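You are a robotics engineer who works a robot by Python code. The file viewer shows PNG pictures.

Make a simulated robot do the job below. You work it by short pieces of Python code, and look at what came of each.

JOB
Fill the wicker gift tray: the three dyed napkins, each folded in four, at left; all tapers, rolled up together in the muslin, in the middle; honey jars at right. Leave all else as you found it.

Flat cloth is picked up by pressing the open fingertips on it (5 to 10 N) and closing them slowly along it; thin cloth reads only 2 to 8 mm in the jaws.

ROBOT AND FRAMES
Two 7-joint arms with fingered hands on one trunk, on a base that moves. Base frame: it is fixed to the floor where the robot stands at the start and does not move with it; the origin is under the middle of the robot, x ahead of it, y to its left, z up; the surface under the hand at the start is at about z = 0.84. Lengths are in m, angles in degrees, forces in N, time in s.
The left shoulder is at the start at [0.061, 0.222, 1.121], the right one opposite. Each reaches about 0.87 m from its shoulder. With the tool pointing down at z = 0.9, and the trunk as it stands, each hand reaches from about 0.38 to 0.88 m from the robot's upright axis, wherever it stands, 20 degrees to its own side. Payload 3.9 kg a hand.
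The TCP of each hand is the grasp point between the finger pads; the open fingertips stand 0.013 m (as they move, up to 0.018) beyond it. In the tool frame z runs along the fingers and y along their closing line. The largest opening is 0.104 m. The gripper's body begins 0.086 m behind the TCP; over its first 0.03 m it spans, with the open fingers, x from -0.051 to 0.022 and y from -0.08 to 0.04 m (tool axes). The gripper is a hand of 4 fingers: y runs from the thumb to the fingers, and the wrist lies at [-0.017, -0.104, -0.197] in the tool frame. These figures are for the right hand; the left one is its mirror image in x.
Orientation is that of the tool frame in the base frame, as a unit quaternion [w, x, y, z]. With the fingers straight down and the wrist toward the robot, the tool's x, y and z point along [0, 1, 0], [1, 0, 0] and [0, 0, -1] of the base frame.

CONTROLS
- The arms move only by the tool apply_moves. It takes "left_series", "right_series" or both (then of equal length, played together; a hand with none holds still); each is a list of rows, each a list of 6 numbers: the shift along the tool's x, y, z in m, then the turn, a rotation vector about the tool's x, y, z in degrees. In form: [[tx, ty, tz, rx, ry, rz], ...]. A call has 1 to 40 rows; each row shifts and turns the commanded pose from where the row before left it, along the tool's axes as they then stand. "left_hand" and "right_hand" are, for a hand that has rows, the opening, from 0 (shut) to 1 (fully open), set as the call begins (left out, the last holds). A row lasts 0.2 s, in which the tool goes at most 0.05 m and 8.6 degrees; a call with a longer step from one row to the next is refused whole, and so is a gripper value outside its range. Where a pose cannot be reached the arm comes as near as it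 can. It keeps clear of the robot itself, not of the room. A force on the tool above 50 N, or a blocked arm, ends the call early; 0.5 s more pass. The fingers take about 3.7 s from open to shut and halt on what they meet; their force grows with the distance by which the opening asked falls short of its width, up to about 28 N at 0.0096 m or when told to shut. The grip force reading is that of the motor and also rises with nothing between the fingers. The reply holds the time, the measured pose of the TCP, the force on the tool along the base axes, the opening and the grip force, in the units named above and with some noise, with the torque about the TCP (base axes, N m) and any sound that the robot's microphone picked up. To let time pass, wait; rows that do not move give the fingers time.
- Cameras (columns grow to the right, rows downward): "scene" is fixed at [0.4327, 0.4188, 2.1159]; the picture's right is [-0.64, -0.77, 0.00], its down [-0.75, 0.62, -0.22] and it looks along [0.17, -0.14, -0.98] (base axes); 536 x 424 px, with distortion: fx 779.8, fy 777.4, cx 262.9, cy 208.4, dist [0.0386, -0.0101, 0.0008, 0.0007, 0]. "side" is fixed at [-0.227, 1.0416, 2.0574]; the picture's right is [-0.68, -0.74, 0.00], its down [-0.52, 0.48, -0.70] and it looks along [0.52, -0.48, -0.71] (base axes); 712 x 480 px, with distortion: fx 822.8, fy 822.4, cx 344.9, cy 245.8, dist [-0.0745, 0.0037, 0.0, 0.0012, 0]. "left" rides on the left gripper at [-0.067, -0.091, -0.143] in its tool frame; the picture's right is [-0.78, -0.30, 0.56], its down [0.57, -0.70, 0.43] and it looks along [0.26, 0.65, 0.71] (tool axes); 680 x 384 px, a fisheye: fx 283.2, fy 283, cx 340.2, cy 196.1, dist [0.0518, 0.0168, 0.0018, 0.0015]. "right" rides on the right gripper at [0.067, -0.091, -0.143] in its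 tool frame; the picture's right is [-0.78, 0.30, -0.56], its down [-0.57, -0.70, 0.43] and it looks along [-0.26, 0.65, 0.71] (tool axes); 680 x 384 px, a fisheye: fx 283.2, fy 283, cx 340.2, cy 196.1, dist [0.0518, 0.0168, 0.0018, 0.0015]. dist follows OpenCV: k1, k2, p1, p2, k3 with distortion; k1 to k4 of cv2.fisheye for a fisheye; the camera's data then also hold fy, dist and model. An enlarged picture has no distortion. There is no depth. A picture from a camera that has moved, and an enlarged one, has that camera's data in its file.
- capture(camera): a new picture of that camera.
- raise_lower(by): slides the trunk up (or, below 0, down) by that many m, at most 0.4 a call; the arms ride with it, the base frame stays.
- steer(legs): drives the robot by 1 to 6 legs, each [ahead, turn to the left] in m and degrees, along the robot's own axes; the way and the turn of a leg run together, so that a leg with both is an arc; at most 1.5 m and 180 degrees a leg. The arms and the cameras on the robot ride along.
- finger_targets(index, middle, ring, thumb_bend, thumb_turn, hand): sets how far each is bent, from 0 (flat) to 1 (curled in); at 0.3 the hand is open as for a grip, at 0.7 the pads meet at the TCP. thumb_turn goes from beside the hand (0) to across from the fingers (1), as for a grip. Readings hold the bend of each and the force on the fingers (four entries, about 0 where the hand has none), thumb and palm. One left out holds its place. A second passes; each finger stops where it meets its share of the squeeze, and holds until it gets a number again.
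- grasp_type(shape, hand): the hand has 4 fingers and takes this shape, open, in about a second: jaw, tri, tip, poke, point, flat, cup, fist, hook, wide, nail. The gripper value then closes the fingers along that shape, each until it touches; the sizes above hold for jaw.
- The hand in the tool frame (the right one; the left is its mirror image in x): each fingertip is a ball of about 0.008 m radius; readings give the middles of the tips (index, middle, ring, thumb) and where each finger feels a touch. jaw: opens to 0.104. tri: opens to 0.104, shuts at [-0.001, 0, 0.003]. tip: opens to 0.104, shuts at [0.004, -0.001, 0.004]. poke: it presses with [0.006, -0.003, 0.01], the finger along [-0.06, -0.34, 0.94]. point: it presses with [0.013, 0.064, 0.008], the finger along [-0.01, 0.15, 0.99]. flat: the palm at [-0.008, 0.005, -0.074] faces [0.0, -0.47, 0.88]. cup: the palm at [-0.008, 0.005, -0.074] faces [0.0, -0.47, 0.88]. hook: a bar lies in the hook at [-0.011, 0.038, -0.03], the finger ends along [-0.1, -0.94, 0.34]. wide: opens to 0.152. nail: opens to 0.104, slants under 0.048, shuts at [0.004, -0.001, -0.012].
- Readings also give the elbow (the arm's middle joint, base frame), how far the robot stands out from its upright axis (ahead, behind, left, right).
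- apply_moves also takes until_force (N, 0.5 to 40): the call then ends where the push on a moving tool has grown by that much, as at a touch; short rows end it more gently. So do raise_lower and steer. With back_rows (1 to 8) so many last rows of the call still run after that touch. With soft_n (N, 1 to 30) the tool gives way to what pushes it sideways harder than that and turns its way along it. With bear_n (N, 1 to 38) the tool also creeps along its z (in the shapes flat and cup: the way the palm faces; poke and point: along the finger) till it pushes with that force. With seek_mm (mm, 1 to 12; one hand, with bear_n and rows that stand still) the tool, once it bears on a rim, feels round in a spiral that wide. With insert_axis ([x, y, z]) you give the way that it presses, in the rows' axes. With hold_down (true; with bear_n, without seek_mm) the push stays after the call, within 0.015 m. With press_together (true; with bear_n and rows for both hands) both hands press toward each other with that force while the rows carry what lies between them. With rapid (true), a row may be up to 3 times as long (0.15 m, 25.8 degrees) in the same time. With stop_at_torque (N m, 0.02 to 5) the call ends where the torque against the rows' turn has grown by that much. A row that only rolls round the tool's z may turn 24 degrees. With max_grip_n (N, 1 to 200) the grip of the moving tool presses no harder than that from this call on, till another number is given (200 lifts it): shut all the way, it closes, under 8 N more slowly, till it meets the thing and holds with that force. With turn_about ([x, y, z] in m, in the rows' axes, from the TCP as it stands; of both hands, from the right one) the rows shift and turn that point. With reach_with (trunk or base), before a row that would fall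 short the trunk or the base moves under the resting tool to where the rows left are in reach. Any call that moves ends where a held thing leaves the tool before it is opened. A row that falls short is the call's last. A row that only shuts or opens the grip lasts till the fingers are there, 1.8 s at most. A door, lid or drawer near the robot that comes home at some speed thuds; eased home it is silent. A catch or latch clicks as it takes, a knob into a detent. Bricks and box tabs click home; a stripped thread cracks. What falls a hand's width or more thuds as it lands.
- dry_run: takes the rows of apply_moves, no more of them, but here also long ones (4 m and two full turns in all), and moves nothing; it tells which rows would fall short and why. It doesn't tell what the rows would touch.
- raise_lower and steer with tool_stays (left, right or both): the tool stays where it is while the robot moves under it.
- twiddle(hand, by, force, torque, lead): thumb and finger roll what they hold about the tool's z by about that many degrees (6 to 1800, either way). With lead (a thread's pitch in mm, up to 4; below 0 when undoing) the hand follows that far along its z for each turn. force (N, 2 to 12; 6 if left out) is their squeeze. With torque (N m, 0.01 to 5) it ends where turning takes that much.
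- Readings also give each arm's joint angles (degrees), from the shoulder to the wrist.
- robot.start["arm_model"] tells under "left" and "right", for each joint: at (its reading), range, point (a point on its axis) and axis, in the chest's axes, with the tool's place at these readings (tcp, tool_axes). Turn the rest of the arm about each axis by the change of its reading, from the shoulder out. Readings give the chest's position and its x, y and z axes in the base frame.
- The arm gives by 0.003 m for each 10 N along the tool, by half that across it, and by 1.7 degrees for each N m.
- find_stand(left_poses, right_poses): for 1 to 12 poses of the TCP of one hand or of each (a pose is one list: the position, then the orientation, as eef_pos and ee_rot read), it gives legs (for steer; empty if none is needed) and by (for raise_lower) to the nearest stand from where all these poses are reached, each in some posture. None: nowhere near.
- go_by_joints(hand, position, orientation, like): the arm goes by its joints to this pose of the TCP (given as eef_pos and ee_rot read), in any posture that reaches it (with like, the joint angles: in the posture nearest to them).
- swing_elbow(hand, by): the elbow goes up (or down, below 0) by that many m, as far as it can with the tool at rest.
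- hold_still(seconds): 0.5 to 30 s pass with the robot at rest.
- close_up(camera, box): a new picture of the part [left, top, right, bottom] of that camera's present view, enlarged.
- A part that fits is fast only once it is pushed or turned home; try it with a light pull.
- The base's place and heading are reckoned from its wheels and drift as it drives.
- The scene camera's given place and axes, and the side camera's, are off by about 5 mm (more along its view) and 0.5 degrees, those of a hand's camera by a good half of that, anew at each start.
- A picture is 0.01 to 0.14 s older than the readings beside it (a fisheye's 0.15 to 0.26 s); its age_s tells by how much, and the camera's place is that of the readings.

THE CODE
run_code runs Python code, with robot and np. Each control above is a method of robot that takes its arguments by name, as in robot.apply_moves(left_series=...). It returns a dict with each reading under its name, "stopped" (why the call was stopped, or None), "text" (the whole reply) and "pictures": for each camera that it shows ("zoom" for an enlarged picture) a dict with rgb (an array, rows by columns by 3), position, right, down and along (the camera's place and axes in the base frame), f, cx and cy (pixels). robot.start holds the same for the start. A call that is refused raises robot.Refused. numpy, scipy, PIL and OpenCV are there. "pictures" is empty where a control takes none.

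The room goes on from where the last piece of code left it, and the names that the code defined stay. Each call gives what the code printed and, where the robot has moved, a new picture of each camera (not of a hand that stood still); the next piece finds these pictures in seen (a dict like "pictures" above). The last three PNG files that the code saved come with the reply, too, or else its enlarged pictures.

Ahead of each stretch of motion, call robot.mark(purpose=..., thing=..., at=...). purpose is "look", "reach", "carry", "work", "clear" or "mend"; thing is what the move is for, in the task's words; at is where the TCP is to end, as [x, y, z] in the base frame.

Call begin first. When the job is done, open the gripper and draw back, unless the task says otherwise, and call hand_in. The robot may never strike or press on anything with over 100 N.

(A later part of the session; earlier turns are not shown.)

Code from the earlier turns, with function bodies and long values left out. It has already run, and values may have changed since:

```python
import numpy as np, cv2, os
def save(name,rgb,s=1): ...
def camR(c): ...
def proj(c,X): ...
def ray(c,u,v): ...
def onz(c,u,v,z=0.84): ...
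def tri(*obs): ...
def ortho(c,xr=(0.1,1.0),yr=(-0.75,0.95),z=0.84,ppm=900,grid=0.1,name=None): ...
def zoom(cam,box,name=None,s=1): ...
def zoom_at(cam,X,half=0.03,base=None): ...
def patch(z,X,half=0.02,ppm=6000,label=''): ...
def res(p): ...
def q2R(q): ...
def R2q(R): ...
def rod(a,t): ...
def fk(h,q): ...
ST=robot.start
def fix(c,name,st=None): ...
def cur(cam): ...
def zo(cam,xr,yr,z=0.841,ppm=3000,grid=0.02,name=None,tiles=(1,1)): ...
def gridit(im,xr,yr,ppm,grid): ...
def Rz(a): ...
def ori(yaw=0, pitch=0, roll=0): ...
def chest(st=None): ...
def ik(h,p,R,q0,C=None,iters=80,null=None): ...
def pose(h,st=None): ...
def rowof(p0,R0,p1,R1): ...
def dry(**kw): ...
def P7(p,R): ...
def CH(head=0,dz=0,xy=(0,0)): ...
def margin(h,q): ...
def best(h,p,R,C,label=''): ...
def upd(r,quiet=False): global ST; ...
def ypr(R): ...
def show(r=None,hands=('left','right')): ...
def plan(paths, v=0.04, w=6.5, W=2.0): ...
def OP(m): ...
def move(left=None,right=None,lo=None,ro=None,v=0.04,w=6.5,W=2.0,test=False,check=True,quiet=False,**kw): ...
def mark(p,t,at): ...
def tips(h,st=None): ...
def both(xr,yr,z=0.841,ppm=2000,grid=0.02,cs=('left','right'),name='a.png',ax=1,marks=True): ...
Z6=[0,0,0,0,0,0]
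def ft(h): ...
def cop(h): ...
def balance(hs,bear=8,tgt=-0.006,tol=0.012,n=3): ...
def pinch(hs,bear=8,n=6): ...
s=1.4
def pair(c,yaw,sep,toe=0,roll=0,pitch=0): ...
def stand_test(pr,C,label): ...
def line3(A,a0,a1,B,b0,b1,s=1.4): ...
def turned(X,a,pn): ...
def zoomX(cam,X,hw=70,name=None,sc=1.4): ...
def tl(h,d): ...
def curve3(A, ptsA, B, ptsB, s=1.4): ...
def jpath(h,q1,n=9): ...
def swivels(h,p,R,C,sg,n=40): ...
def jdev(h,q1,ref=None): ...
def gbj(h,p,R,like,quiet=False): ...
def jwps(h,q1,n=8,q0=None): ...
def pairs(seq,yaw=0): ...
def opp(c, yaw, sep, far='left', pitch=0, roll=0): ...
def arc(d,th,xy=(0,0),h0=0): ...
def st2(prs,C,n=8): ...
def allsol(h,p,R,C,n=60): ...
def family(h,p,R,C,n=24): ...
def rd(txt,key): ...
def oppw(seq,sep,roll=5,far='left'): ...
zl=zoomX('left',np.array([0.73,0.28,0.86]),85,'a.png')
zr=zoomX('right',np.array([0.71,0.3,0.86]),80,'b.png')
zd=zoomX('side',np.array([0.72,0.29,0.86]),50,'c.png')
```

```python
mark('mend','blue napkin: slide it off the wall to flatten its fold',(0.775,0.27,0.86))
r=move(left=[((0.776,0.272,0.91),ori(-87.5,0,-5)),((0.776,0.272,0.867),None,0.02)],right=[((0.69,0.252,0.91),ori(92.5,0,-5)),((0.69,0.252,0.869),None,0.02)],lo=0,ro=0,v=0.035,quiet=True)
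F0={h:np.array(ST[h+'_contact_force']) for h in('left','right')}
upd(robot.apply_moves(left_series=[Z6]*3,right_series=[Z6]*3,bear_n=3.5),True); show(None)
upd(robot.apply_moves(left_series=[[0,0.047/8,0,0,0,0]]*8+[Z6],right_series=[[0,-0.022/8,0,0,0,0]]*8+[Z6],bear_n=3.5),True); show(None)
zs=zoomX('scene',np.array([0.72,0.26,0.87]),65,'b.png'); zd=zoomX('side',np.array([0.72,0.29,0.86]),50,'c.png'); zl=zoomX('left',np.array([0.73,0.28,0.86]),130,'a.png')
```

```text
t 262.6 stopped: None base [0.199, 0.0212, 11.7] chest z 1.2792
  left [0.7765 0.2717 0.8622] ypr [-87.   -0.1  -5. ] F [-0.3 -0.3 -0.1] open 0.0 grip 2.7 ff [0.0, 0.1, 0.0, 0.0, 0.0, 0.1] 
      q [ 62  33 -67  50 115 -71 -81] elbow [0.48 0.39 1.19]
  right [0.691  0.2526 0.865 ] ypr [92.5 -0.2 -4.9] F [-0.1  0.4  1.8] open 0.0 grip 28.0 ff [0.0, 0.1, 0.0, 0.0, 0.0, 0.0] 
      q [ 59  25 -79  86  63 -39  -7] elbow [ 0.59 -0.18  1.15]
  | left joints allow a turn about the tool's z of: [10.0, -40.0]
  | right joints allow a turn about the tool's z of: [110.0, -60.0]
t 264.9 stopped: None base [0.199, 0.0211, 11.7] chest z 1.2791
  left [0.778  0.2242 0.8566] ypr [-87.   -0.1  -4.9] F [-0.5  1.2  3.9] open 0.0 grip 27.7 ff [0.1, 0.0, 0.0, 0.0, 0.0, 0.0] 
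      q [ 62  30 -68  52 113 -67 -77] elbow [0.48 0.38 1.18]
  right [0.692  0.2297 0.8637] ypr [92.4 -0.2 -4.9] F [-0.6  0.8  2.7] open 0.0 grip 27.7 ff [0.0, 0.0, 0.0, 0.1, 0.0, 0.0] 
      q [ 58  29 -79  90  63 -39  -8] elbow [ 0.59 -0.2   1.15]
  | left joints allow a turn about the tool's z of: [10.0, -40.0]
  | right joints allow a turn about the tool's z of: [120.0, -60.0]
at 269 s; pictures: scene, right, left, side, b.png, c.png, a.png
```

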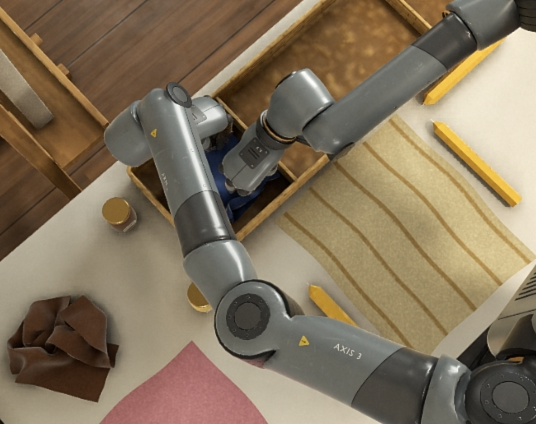

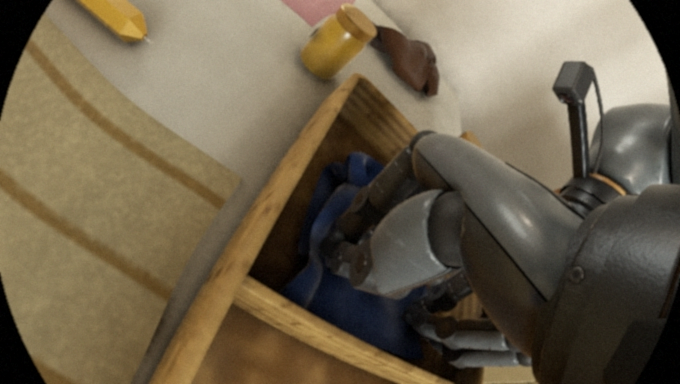

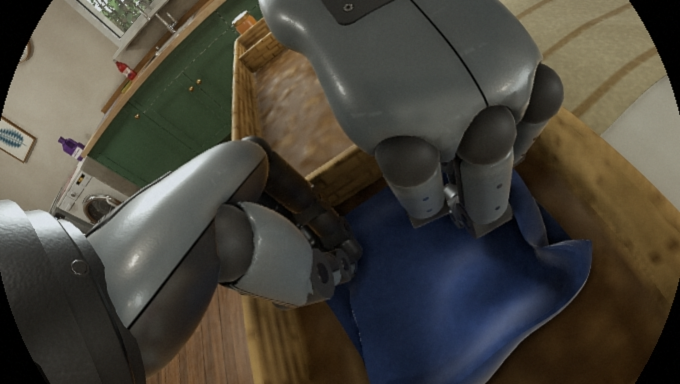

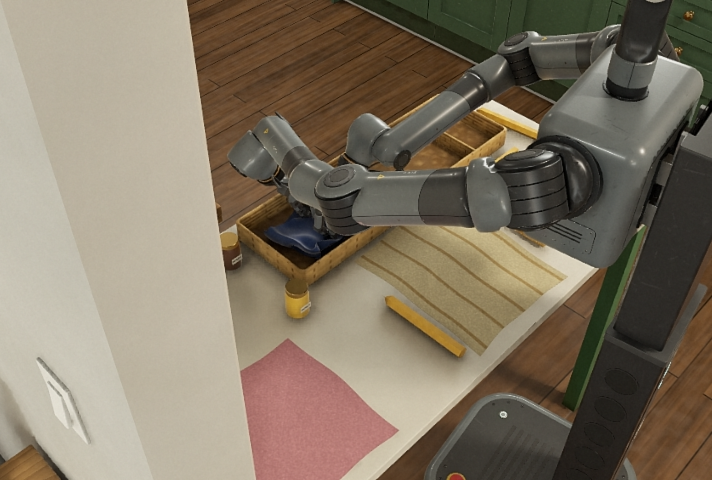

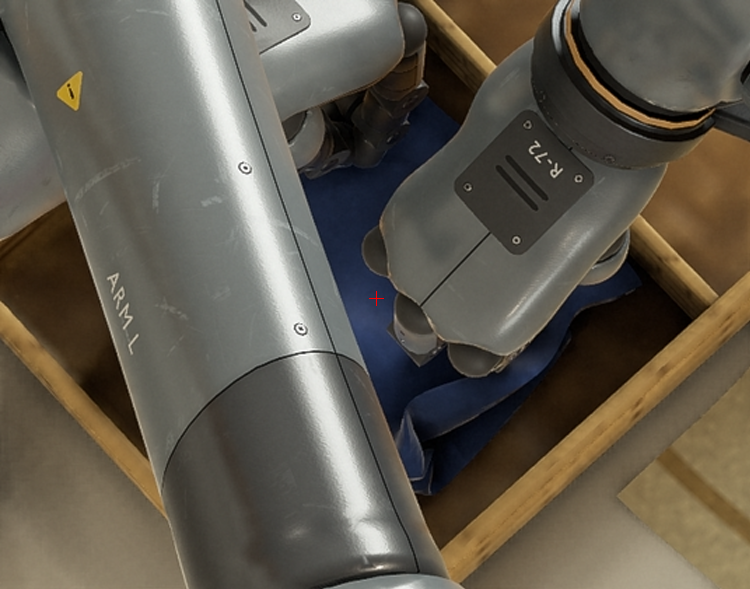

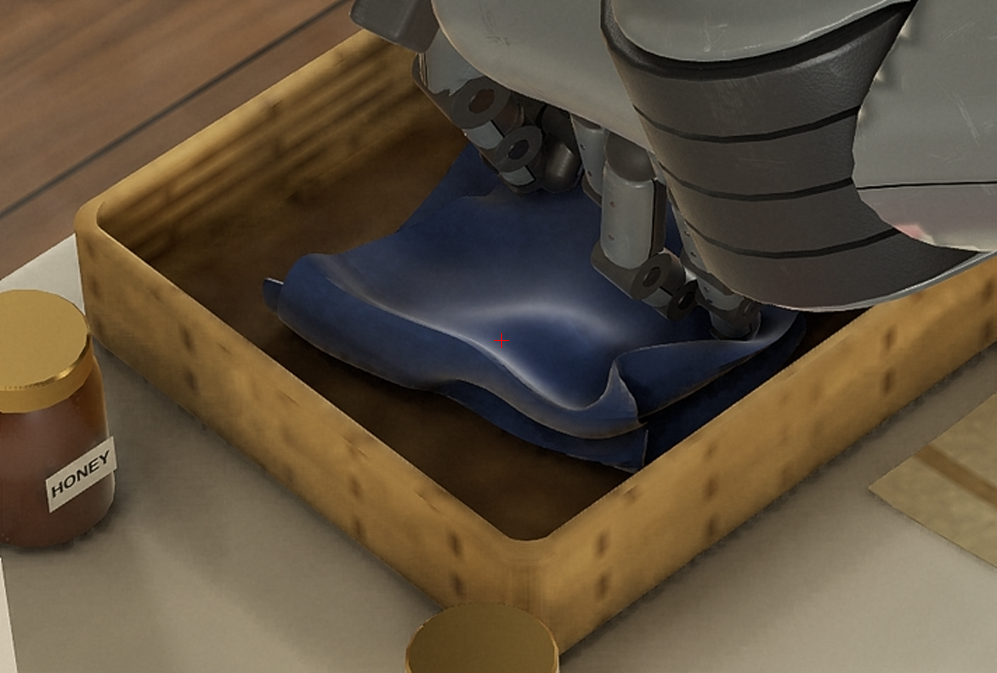

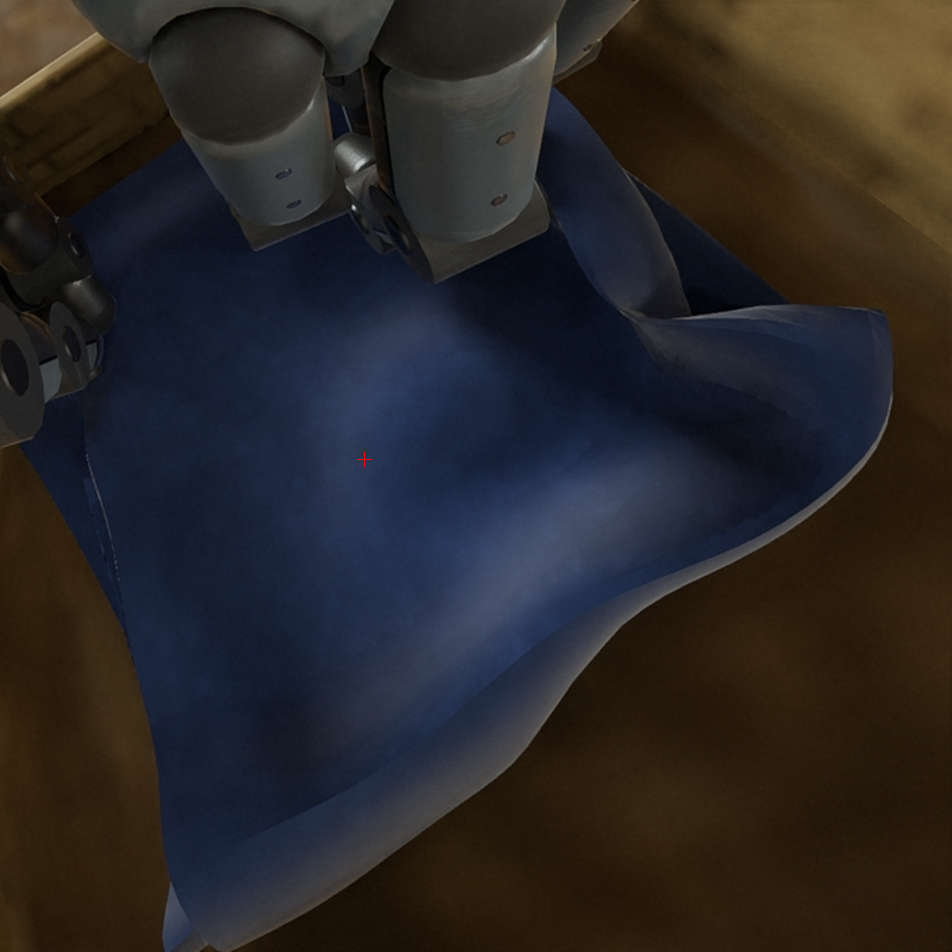

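```python
print('upper near end',tri((zl,885/s,312/s),(zd,637/s,421/s),(zs,428/s,478/s)))
print('lower near end',onz(zd,642/s,470/s,0.848),onz(zs,428/s,494/s,0.848))
for r_ in curve3(zl,[(890,400),(840,485),(760,545),(650,602),(520,760),(240,950)],zd,[(637,423),(600,436),(560,432),(510,405),(465,380),(420,388),(340,355),(280,312)]): print(r_)
print('kink',tri((zl,625/s,312/s),(zd,615/s,362/s)))
```

```text
upper near end (array([0.6579, 0.289 , 0.8695]), [0.0018, 0.0011, 0.0017])
lower near end [0.6584 0.2869 0.848 ] [0.6556 0.2897 0.848 ]
(array([0.6656, 0.2995, 0.8664]), [0.0001, 0.0001])
(array([0.6769, 0.306 , 0.8654]), [0.0001, 0.0001])
(array([0.6893, 0.309 , 0.8658]), [0.0001, 0.0001])
(array([0.7046, 0.3108, 0.8645]), [0.0001, 0.0001])
(array([0.7306, 0.3226, 0.8576]), [0.0002, 0.0002])
(array([0.7778, 0.3323, 0.859 ]), [0.0012, 0.0012])
kink (array([0.6832, 0.2766, 0.8687]), [0.0008, 0.0008])
at 269 s; pictures: none, as the robot has not moved
```

```python
P1=pair((0.405,0.599,0.855),92.5,0.17,0,0); P1u=pair((0.405,0.58,1.02),92.5,0.17,0,0)
P2=pair((0.41,0.42,0.875),92.5,0.17,0,0,-25)
P3=pair((0.41,0.49,0.855),2.5,0.10,10,8); P3u=pair((0.41,0.49,1.05),2.5,0.10,10,8)
P4=pair((0.85,0.27,1.03),2.5,0.10,10,8); P5=pair((0.675,0.265,0.905),2.5,0.10,10,8,-35)
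for xy,head in (((0.199,0.021),30),((0.199,0.021),45),((0.199,0.021),60),((0.10,0.0),30),((0.10,0.0),45)):
    C=CH(head,0.16,xy); print(xy,head,st2([P1,P1u,P2,P3,P3u,P4,P5],C,n=6))
```

```text
(0.199, 0.021) 30 l  19 r  -- | l  10 r  13 | l   9 r  48 | l  33 r   7 | l  18 r  23 | l  44 r  32 | l  40 r  41 |
(0.199, 0.021) 45 l  30 r  22 | l   8 r  33 | l  20 r  43 | l  42 r  24 | l  25 r  18 | l  -- r  30 | l  44 r  30 |
(0.199, 0.021) 60 l  38 r  49 | l  16 r  49 | l  31 r  35 | l  53 r  18 | l  37 r  -- | l  -- r  23 | l  37 r  26 |
(0.1, 0.0) 30 l  33 r  -- | l  14 r  -- | l  15 r  44 | l  46 r  16 | l  31 r  27 | l  -- r  51 | l  53 r  51 |
(0.1, 0.0) 45 l  39 r  -- | l  23 r  40 | l  24 r  56 | l  55 r  25 | l  42 r   9 | l  -- r  36 | l  38 r  41 |
at 269 s; pictures: none, as the robot has not moved
```

```python
def relturn(pr,dth):
    b=np.array(ST['robot x, y, heading'][:2]+[0.]); return {h:(b+Rz(-dth)@(pr[h][0]-b),Rz(-dth)@pr[h][1]) for h in pr}
H=relturn(pair((0.405,0.585,0.985),92.5,0.20),36); print(H['left'][0],H['right'][0])
L=[((0.777,0.232,0.90),None,0.02),((0.76,0.33,0.98),ori(-70)),((0.70,0.42,0.99),ori(-10)),H['left']]
R_=[((0.692,0.232,0.905),None,0.02),((0.69,0.21,0.97),ori(85)),((0.73,0.22,0.985),ori(70)),H['right']]
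print(move(left=L,right=R_,test=True))
```

```text
[0.6137 0.4114 0.985 ] [0.7805 0.301  0.985 ]
27 rows; every row is in reach
True
at 271 s; pictures: scene, side
```

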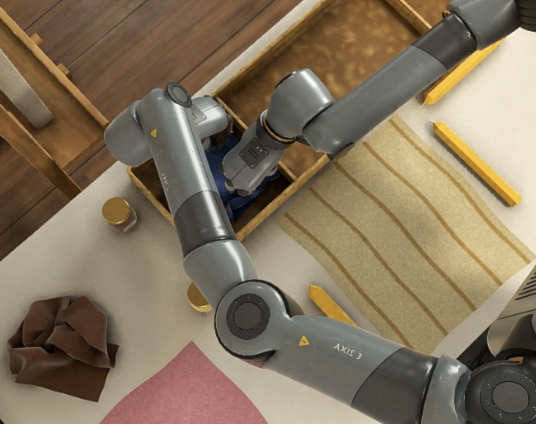

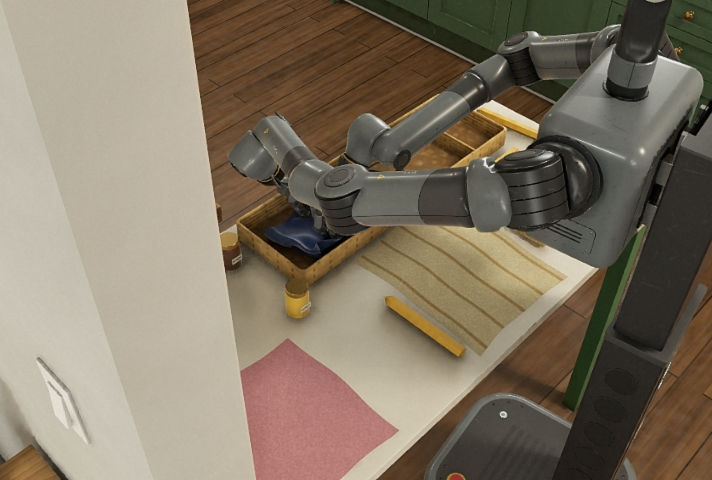

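```python
mark('reach','centre line of the pink napkin',(0.405,0.599,0.86))
r=move(left=L,right=R_,lo=0.028,ro=0.028,v=0.035)
zl0=cur('left'); zr0=cur('right')
r=upd(robot.steer(legs=[[0,36]]),True); show(None)
both((0.22,0.60),(0.42,0.80),ppm=1500)
zs=zoomX('scene',np.array([0.72,0.26,0.87]),65,'b.png'); zd=zoomX('side',np.array([0.72,0.27,0.86]),50,'c.png')
```

```text
t 278.1 stopped: None base [0.199, 0.0212, 11.7] chest z 1.2786
  left [0.6142 0.4121 0.9834] ypr [56.4 -0.1 -0.2] F [ 0.  -0.2 -0.3] open 0.0252 grip 0.0 ff [0.0, 0.0, 0.0, 0.0, 0.0, 0.0] 
      q [ 43  86 -69 136  34 -84 116] elbow [0.28 0.54 1.28]
  right [0.7797 0.3026 0.9839] ypr [56.8  0.2 -0.2] F [-0.7  0.4  0.2] open 0.0273 grip 0.0 ff [0.1, 0.0, 0.0, 0.1, 0.0, 0.1] 
      q [ 70  17 -71  75  53 -53  31] elbow [ 0.6  -0.12  1.2 ]
  | left joints allow a turn about the tool's z of: [70.0, -60.0]
  | right joints allow a turn about the tool's z of: [30.0, -50.0]
t 280.3 stopped: None base [0.2018, 0.022, 46.8] chest z 1.2784
  left [0.3151 0.5804 0.9827] ypr [91.5 -0.1 -0.2] F [ 0.1 -0.1 -0.2] open 0.0252 grip 0.2 ff [0.0, 0.0, 0.0, 0.0, 0.1, 0.0] 
      q [ 42  86 -69 136  34 -84 116] elbow [-0.04  0.49  1.28]
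  right [0.5143 0.5853 0.9835] ypr [91.9  0.2 -0.1] F [-0.3 -0.3  0.5] open 0.0273 grip 0.0 ff [0.0, 0.0, 0.1, 0.0, 0.0, 0.0] 
      q [ 70  17 -71  75  53 -53  31] elbow [0.61 0.14 1.2 ]
at 280 s; pictures: scene, right, left, side, a.png, b.png, c.png
```

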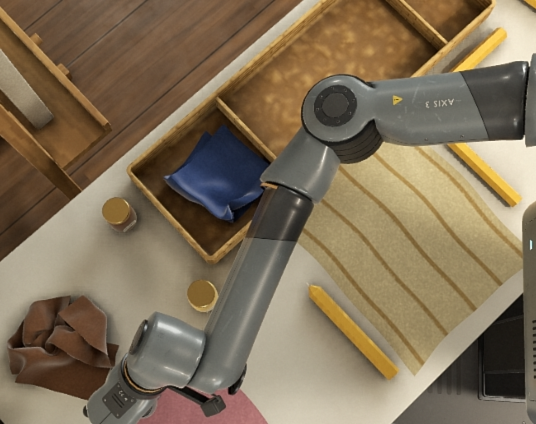

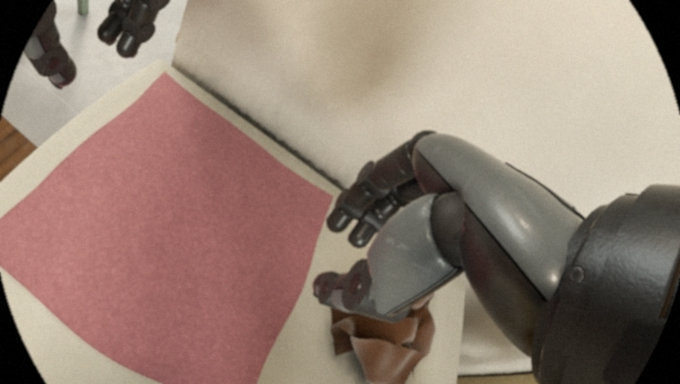

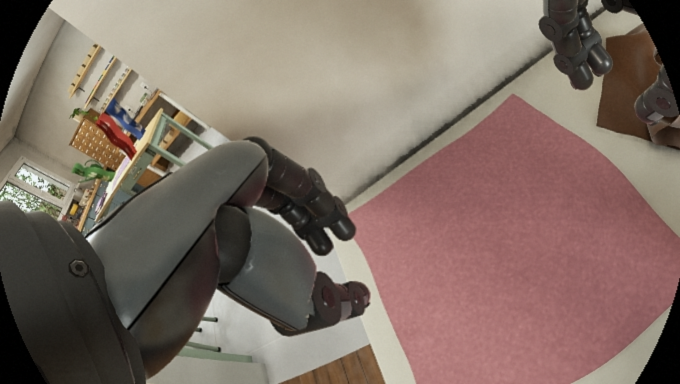

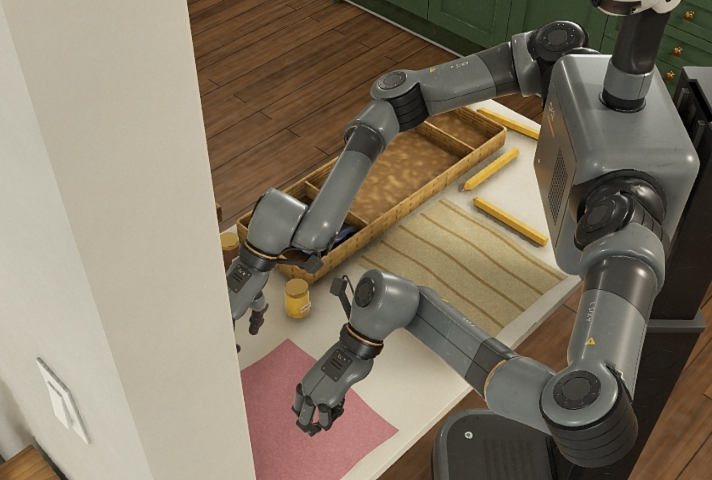

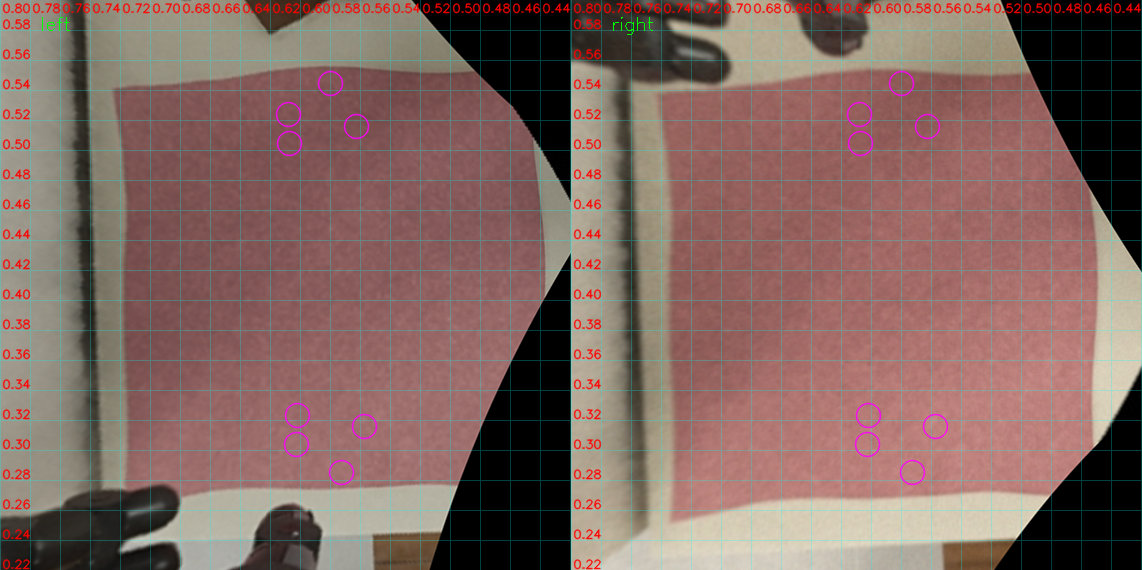

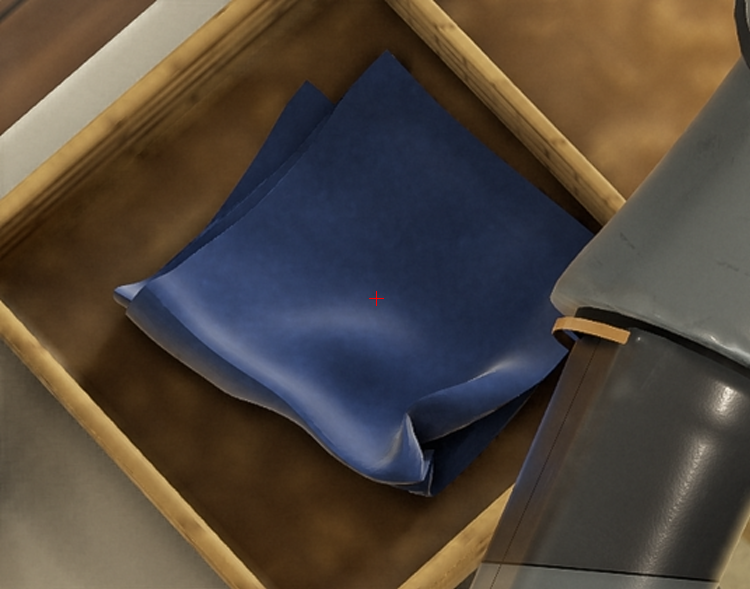

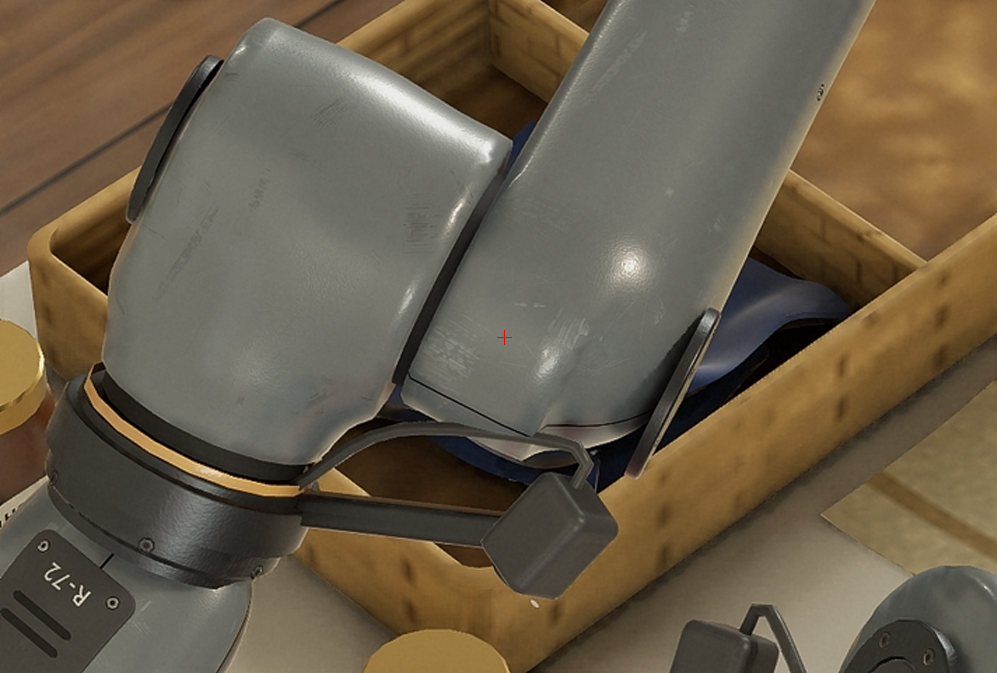

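```python
def press(hs,bear=8):
    global Z0
    Z0={h:(np.array(ST[h+'_contact_force']),np.array(ST[h+'_torque'])) for h in hs}
    upd(robot.apply_moves(**{h+'_series':[Z6]*4 for h in hs},bear_n=bear),True)
def cop(h):
    F=np.array(ST[h+'_contact_force'])-Z0[h][0];T=np.array(ST[h+'_torque'])-Z0[h][1]; R=pose(h)[1]; Ft=R.T@F; Tt=R.T@T
    return Tt[0]/Ft[2] if abs(Ft[2])>2 else None
r=move(left=[((0.314,0.597,0.90),ori(91,-0.9,0)),((0.314,0.597,0.861),None,0.02)],right=[((0.510,0.599,0.90),ori(91,-1.2,0)),((0.510,0.599,0.861),None,0.02)],v=0.035,quiet=True)
mark('work','pinch the pink napkin on its centre line',(0.41,0.598,0.855))
press(('left','right')); show(None); print([cop(h) for h in('left','right')])
```

```text
t 283.3 stopped: None base [0.2018, 0.022, 46.8] chest z 1.2778
  left [0.3137 0.5964 0.8498] ypr [91.1 -0.8 -0.2] F [-0.9 -0.4  5.6] open 0.0255 grip 0.1 ff [0.0, 0.0, 0.0, 0.0, 4.5, 0.0] 
      q [ 35  72 -78 116  18 -74 121] elbow [-0.01  0.49  1.2 ]
  right [0.5089 0.5989 0.8547] ypr [90.8 -1.3 -0. ] F [ 0.3 -0.4  6.8] open 0.0276 grip 0.1 ff [0.1, 0.0, 0.0, 0.0, 1.3, 0.1] 
      q [ 62   4 -77  52  47 -37  28] elbow [0.55 0.15 1.14]
  | left joints allow a turn about the tool's z of: [360.0, -80.0]
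  | right joints allow a turn about the tool's z of: [30.0, -10.0]
[np.float64(-0.03835273039549288), np.float64(-0.021891598294896192)]
at 283 s; pictures: scene, right, left, side
```

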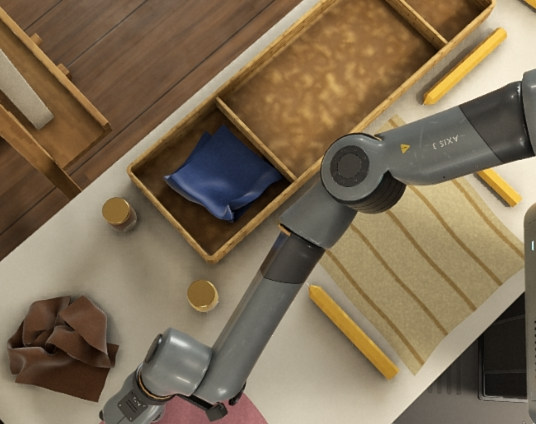

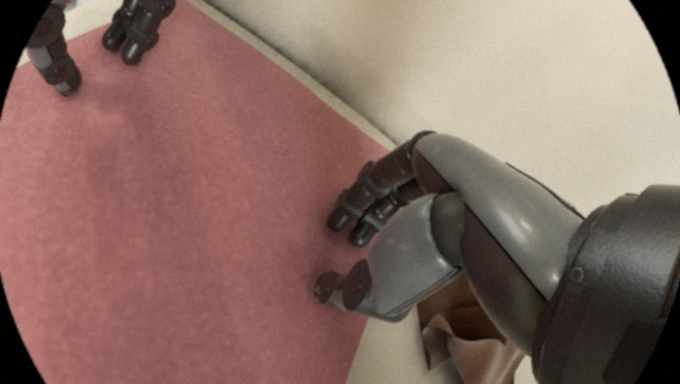

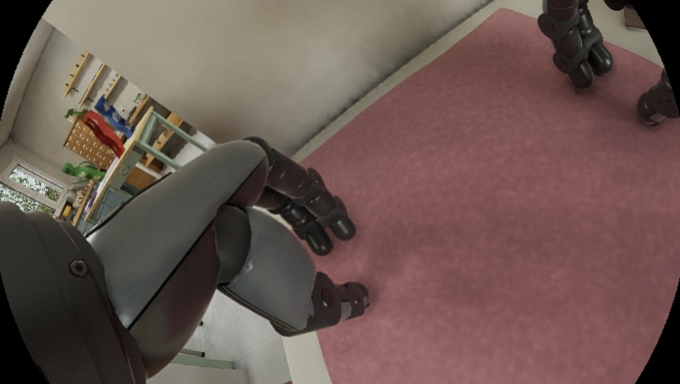

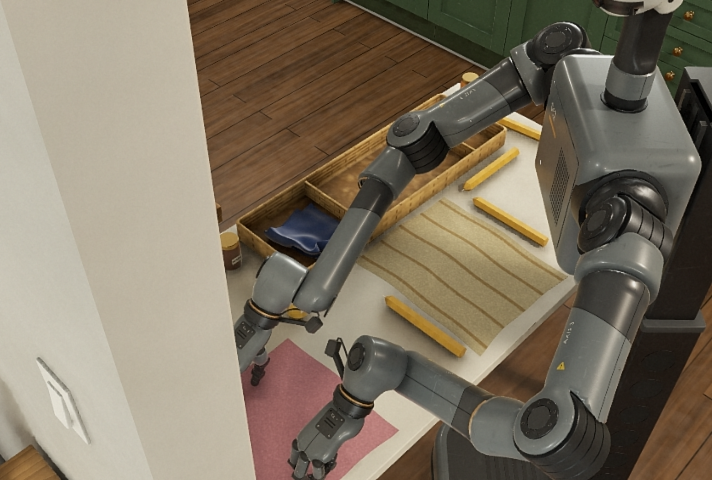

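```python
balance(('left','right'),tgt=-0.003,tol=0.012); print([cop(h) for h in('left','right')])
pinch(('left','right'))
mark('work','first fold of the pink napkin',(0.41,0.42,0.87))
r=move(left=[((0.315,0.597,0.915),ori(91,0,0))],right=[((0.509,0.599,0.918),ori(91,0,0))],v=0.015)
```

```text
left F [-1.4  0.2  8.5] T [ 0.2  -0.14 -0.03] cop(tool x,y) [-0.0168  0.0232] touch [None, None, None, [-0.0039, -0.0266, 0.0128]] [0.0, 0.0, 0.0, 0.1, 0.4, 0.1]
right F [0.4 0.  8.7] T [-0.2  -0.06 -0.02] cop(tool x,y) [-0.0065 -0.0231] touch [None, None, None, [0.004, -0.0259, 0.0131]] [0.0, 0.0, 0.0, 0.0, 1.2, 0.1]
[np.float64(0.015554145990135371), np.float64(-0.02529820935802075)]
t 292.3 stopped: None base [0.2018, 0.022, 46.8] chest z 1.2776
  left [0.3146 0.5956 0.8497] ypr [90.9  1.6 -0.4] F [ 1.2 -1.2  8.2] open 0.0 grip 27.9 ff [0.0, 0.0, 0.0, 0.0, 6.2, 0.1] 
      q [ 35  73 -77 116  21 -72 119] elbow [-0.01  0.49  1.2 ]
  right [0.5081 0.5986 0.8546] ypr [91.  -0.2  0.1] F [-1.4 -2.2  7.1] open 0.0 grip 28.3 ff [0.0, 0.0, 0.0, 0.0, 0.0, 0.0] 
      q [ 63   2 -76  50  49 -38  26] elbow [0.54 0.16 1.15]
  | left joints allow a turn about the tool's z of: [360.0, -60.0]
  | right joints allow a turn about the tool's z of: [30.0, -10.0]
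[[-0.0073, 0.0028, 0.0039], [0.0103, 0.0016, 0.0038], [0.0296, -0.0044, -0.0636], [0.0018, -0.0077, 0.0042]]
[[0.0078, 0.0021, 0.0046], [-0.0112, -0.0012, 0.0031], [-0.0308, -0.0051, -0.0652], [-0.001, -0.0051, 0.0035]]
t 294.7 stopped: None base [0.2018, 0.022, 46.8] chest z 1.2775
  left [0.3142 0.5991 0.9106] ypr [91.  -0.   0.5] F [-0.4 -0.1 -0.7] open 0.0 grip 27.9 ff [0.0, 0.1, 0.0, 0.1, 0.0, 0.1] 
      q [ 37  78 -72 125  26 -78 116] elbow [-0.03  0.49  1.23]
  right [0.5102 0.6    0.9139] ypr [90.9  0.3 -0.3] F [-0.4 -0.4  0.1] open 0.0 grip 2.9 ff [0.0, 0.0, 0.1, 0.1, 0.1, 0.0] 
      q [ 66   8 -73  62  49 -46  29] elbow [0.57 0.15 1.16]
  | left joints allow a turn about the tool's z of: [70.0, -70.0]
  | right joints allow a turn about the tool's z of: [30.0, -30.0]
at 295 s; pictures: scene, right, left, side
```

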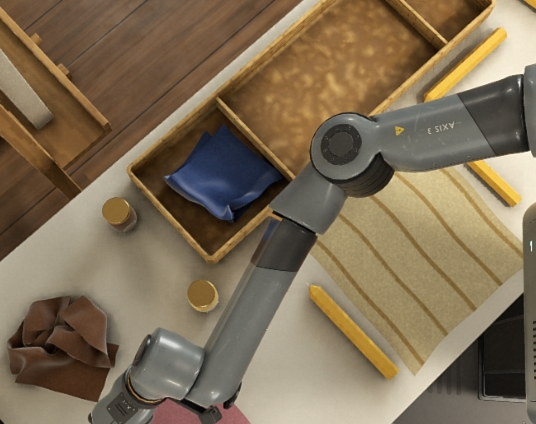

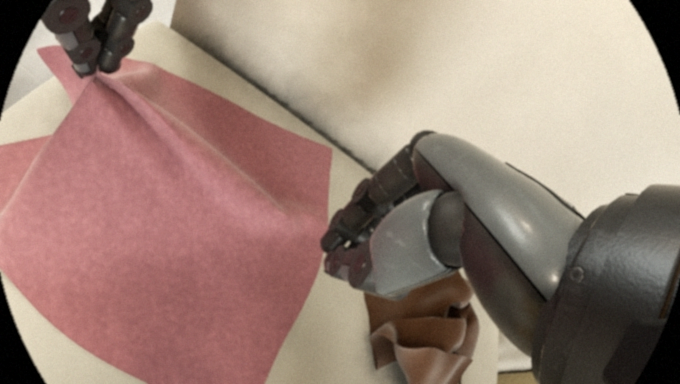

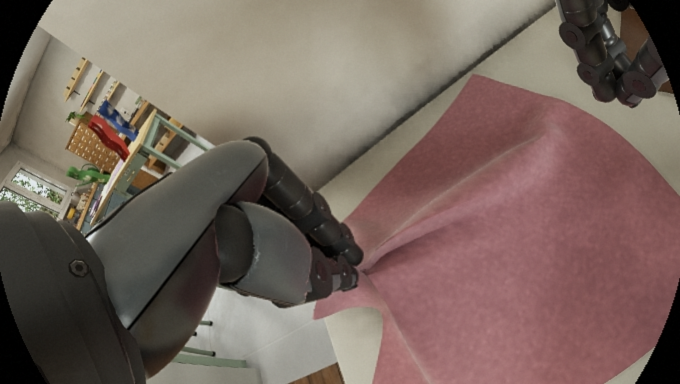

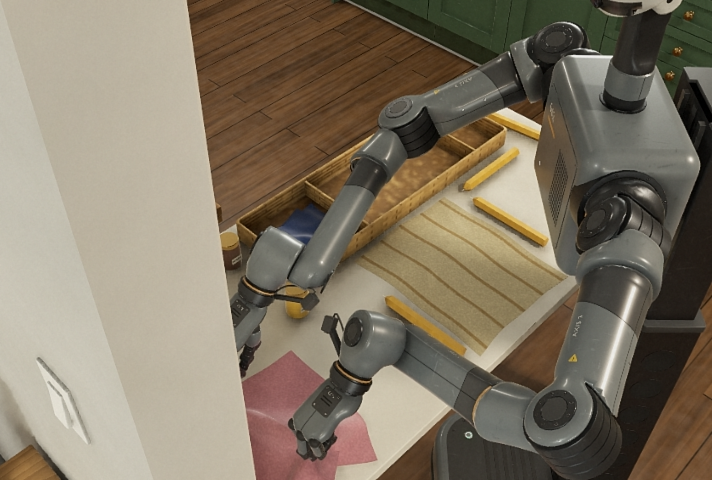

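```python
both((0.22,0.60),(0.42,0.80),ppm=1500,cs=('left','right'))
zo('scene',(0.40,0.60),(0.42,0.70),ppm=2000,name='b.png');
```

```text
at 295 s; pictures: a.png, b.png
```

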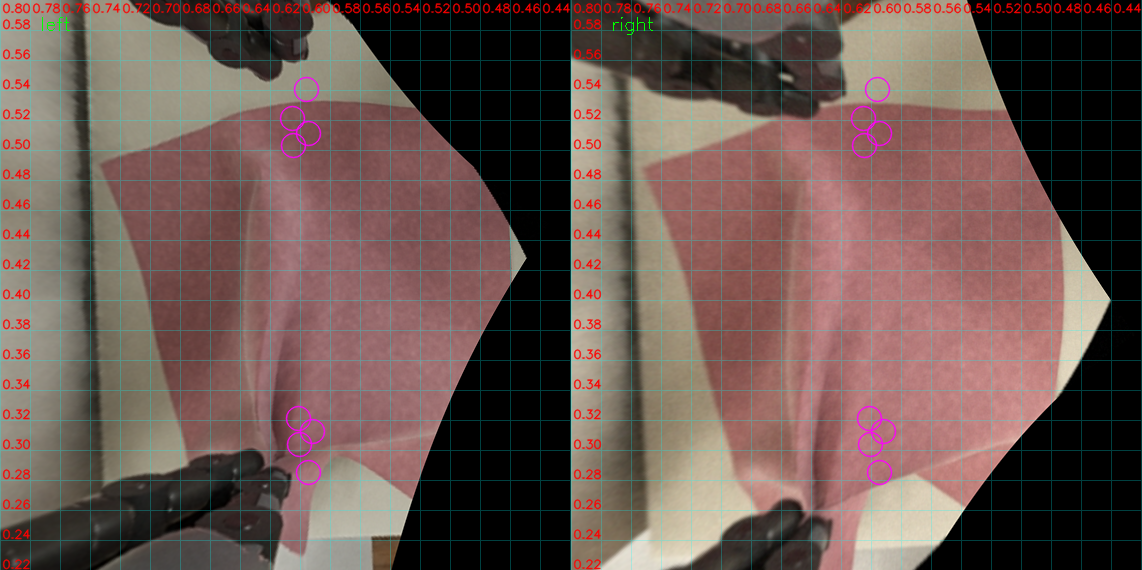

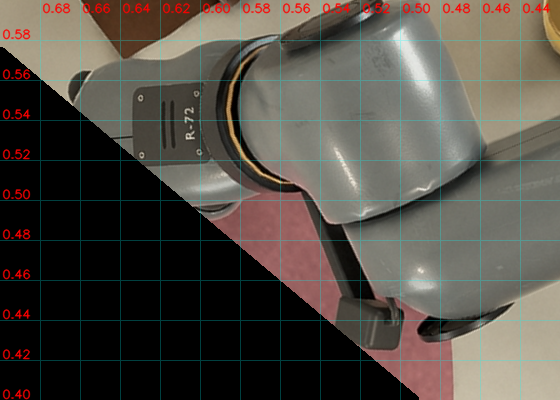

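```python
zd=zoomX('side',np.array([0.52,0.47,0.841]),40,'c.png')
im=zd['rgb'].astype(float); m=(im[...,0]>im[...,1]*1.25)&(im[...,2]>im[...,1]*0.9)&(im[...,0]>90)
ys,xs=np.nonzero(m); i=np.argmin(ys); FR=onz(zd,xs[i],ys[i],0.842); print(FR)
FL=np.array([0.488,0.752]); print('mid',(FR[:2]+FL)/2,np.linalg.norm(FR[:2]-FL))
```

```text
[0.6104 0.4855 0.842 ]
mid [0.5492 0.6188] 0.29325666417531804
at 295 s; pictures: c.png
```

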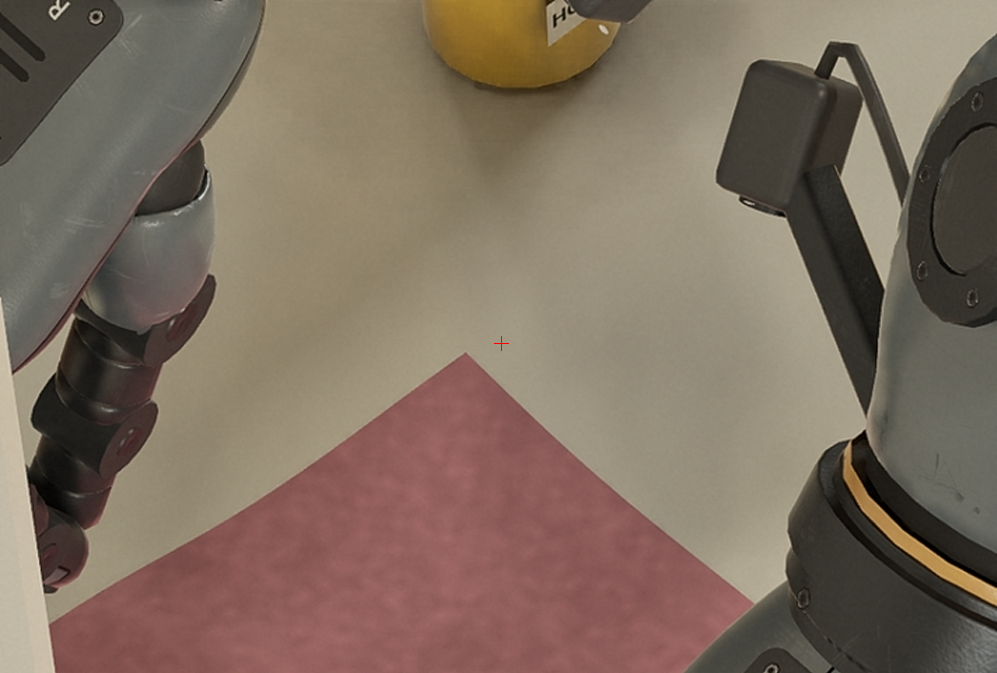

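```python
print(onz(zd,466/s,353/s,0.842))
mark('mend','pink napkin: pinch again with the right hand',(0.493,0.615,0.855))
r=move(right=[((0.493,0.615,0.895),ori(96,0.9,0),0.012),((0.493,0.615,0.861),None,0.015)],ro=0.030,quiet=True)
press(('right',)); show(None,('right',)); print(cop('right'),ST['right_touch'] if 'right_touch' in ST else None)
```

```text
[0.5225 0.4781 0.842 ]
t 297.9 stopped: None base [0.2018, 0.022, 46.8] chest z 1.278
  right [0.4928 0.6157 0.854 ] ypr [95.8  0.3  0.1] F [0.5 0.8 7.9] open 0.0309 grip 0.1 ff [0.0, 0.0, 0.1, 0.0, 0.0, 0.0] 
      q [ 68  -4 -79  39  63 -35  14] elbow [0.51 0.18 1.16]
  | right joints allow a turn about the tool's z of: [40.0, 0.0]
0.022239357456047423 None
at 298 s; pictures: scene, right, side
```

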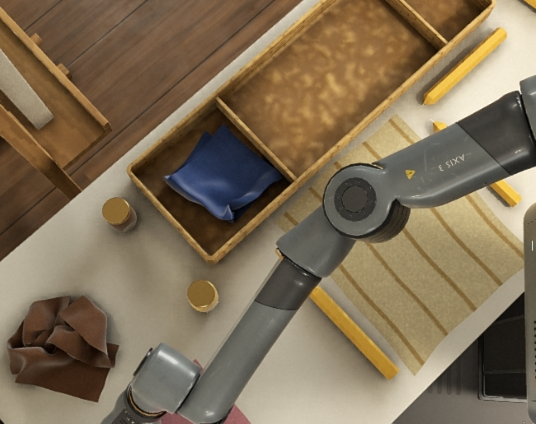

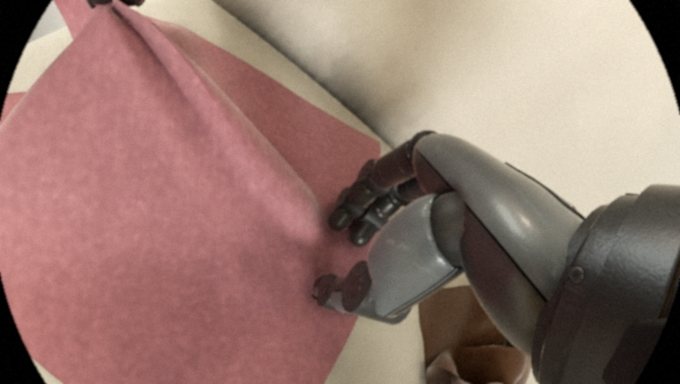

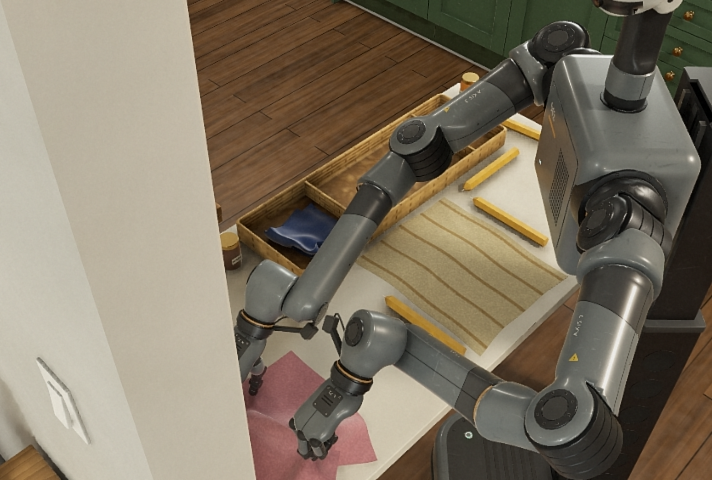

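```python
def balance(hs,bear=8,tgt=-0.003,tol=0.012,n=4):
    last={h:None for h in hs}; step={h:0.6 for h in hs}
    for i in range(n+1):
        cs={h:cop(h) for h in hs}; print('cop',{h:None if c is None else round(float(c),4) for h,c in cs.items()},[ypr(pose(h)[1])[1] for h in hs])
        rows={};need=False
        for h in hs:
            c=cs[h]; half=(ST[h+'_opening']+0.017)/2; d=0
            if c is None: need=True
            elif abs(c-tgt)>tol:
                sg=-np.sign(c-tgt)
                if last[h] is not None and sg!=last[h]: step[h]*=0.5
                d=sg*(step[h] if abs(c)>0.7*half else abs(c-tgt)*bear*1.7*1.3); last[h]=sg; need=True
            rows[h+'_series']=[[0,0,0,float(d),0,0],Z6,Z6]
        if not need: return True
        if i==n: return False
        upd(robot.apply_moves(**rows,bear_n=bear),True)
ok=balance(('right',)); print(ok)
if ok: pinch(('right',))
```

```text
cop {'right': 0.0222} [np.float64(0.3)]
cop {'right': 0.0033} [np.float64(-0.2)]
True
t 302.0 stopped: None base [0.2018, 0.022, 46.8] chest z 1.278
  right [0.492  0.6152 0.8548] ypr [95.8  0.1  0.2] F [-1.6 -0.9  8.5] open 0.0 grip 27.9 ff [0.1, 0.0, 0.0, 0.0, 0.0, 0.0] 
      q [ 68  -4 -79  40  62 -35  15] elbow [0.52 0.18 1.16]
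  | right joints allow a turn about the tool's z of: [40.0, 0.0]
[[0.0072, -0.0017, 0.0022], [-0.011, 0.0012, 0.0041], [-0.0304, -0.0052, -0.0641], [-0.0006, -0.0107, 0.0041]]
at 302 s; pictures: scene, right, side
```

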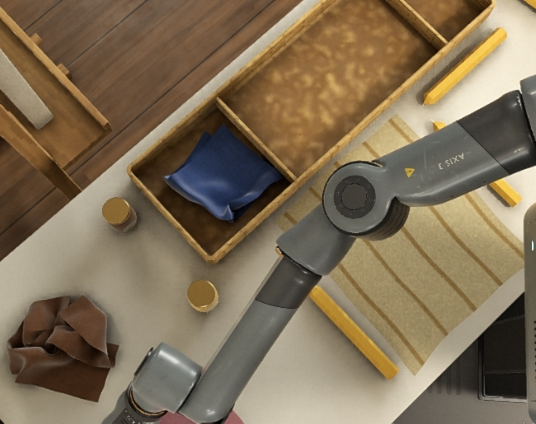

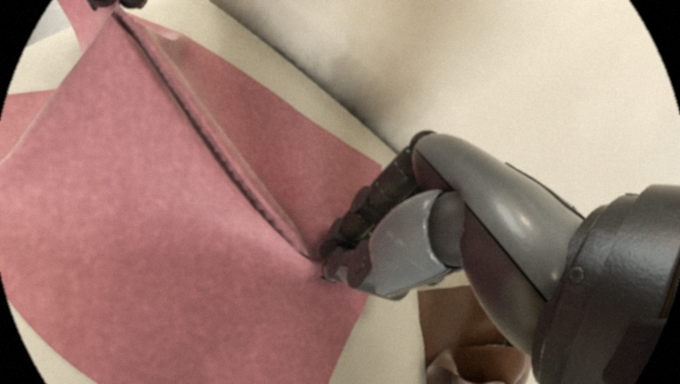

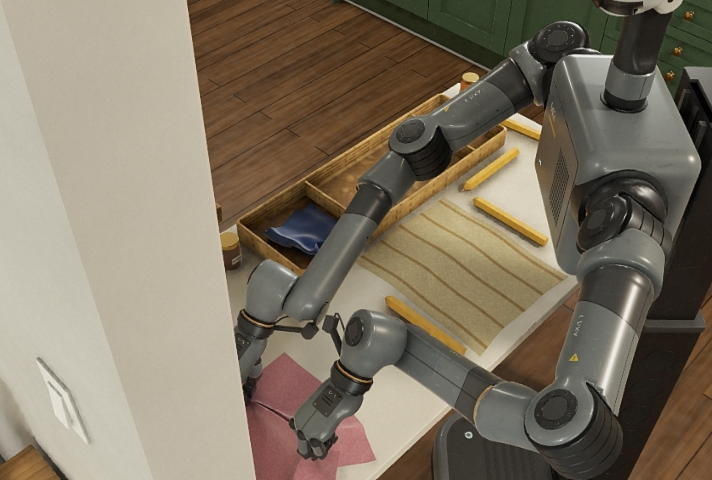

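```python
mark('work','first fold of the pink napkin',(0.41,0.425,0.87))
r=move(left=[((0.316,0.597,0.925),ori(92,0,0)),((0.316,0.590,1.01),ori(92,0,0))],right=[((0.502,0.607,0.925),ori(93,0,0)),((0.504,0.597,1.013),ori(92,0,0))],v=0.022)
zd=zoomX('side',np.array([0.41,0.59,0.93]),90,'c.png')
```

```text
t 304.4 stopped: None base [0.2018, 0.022, 46.8] chest z 1.278
  left [0.3163 0.5912 1.0101] ypr [91.9  0.2  0.1] F [ 0.   0.  -0.5] open 0.0 grip 28.2 ff [0.0, 0.0, 0.1, 0.1, 0.0, 0.1] 
      q [ 44  88 -65 136  40 -85 114] elbow [-0.04  0.49  1.29]
  right [0.5043 0.5975 1.0097] ypr [91.9  0.2  0.1] F [-0.7 -0.1 -0.2] open 0.0 grip 2.8 ff [0.0, 0.1, 0.1, 0.1, 0.0, 0.0] 
      q [ 76  17 -74  74  58 -52  33] elbow [0.61 0.15 1.23]
  | left joints allow a turn about the tool's z of: [70.0, -60.0]
  | right joints allow a turn about the tool's z of: [30.0, -50.0]
at 305 s; pictures: scene, right, left, side, c.png
```

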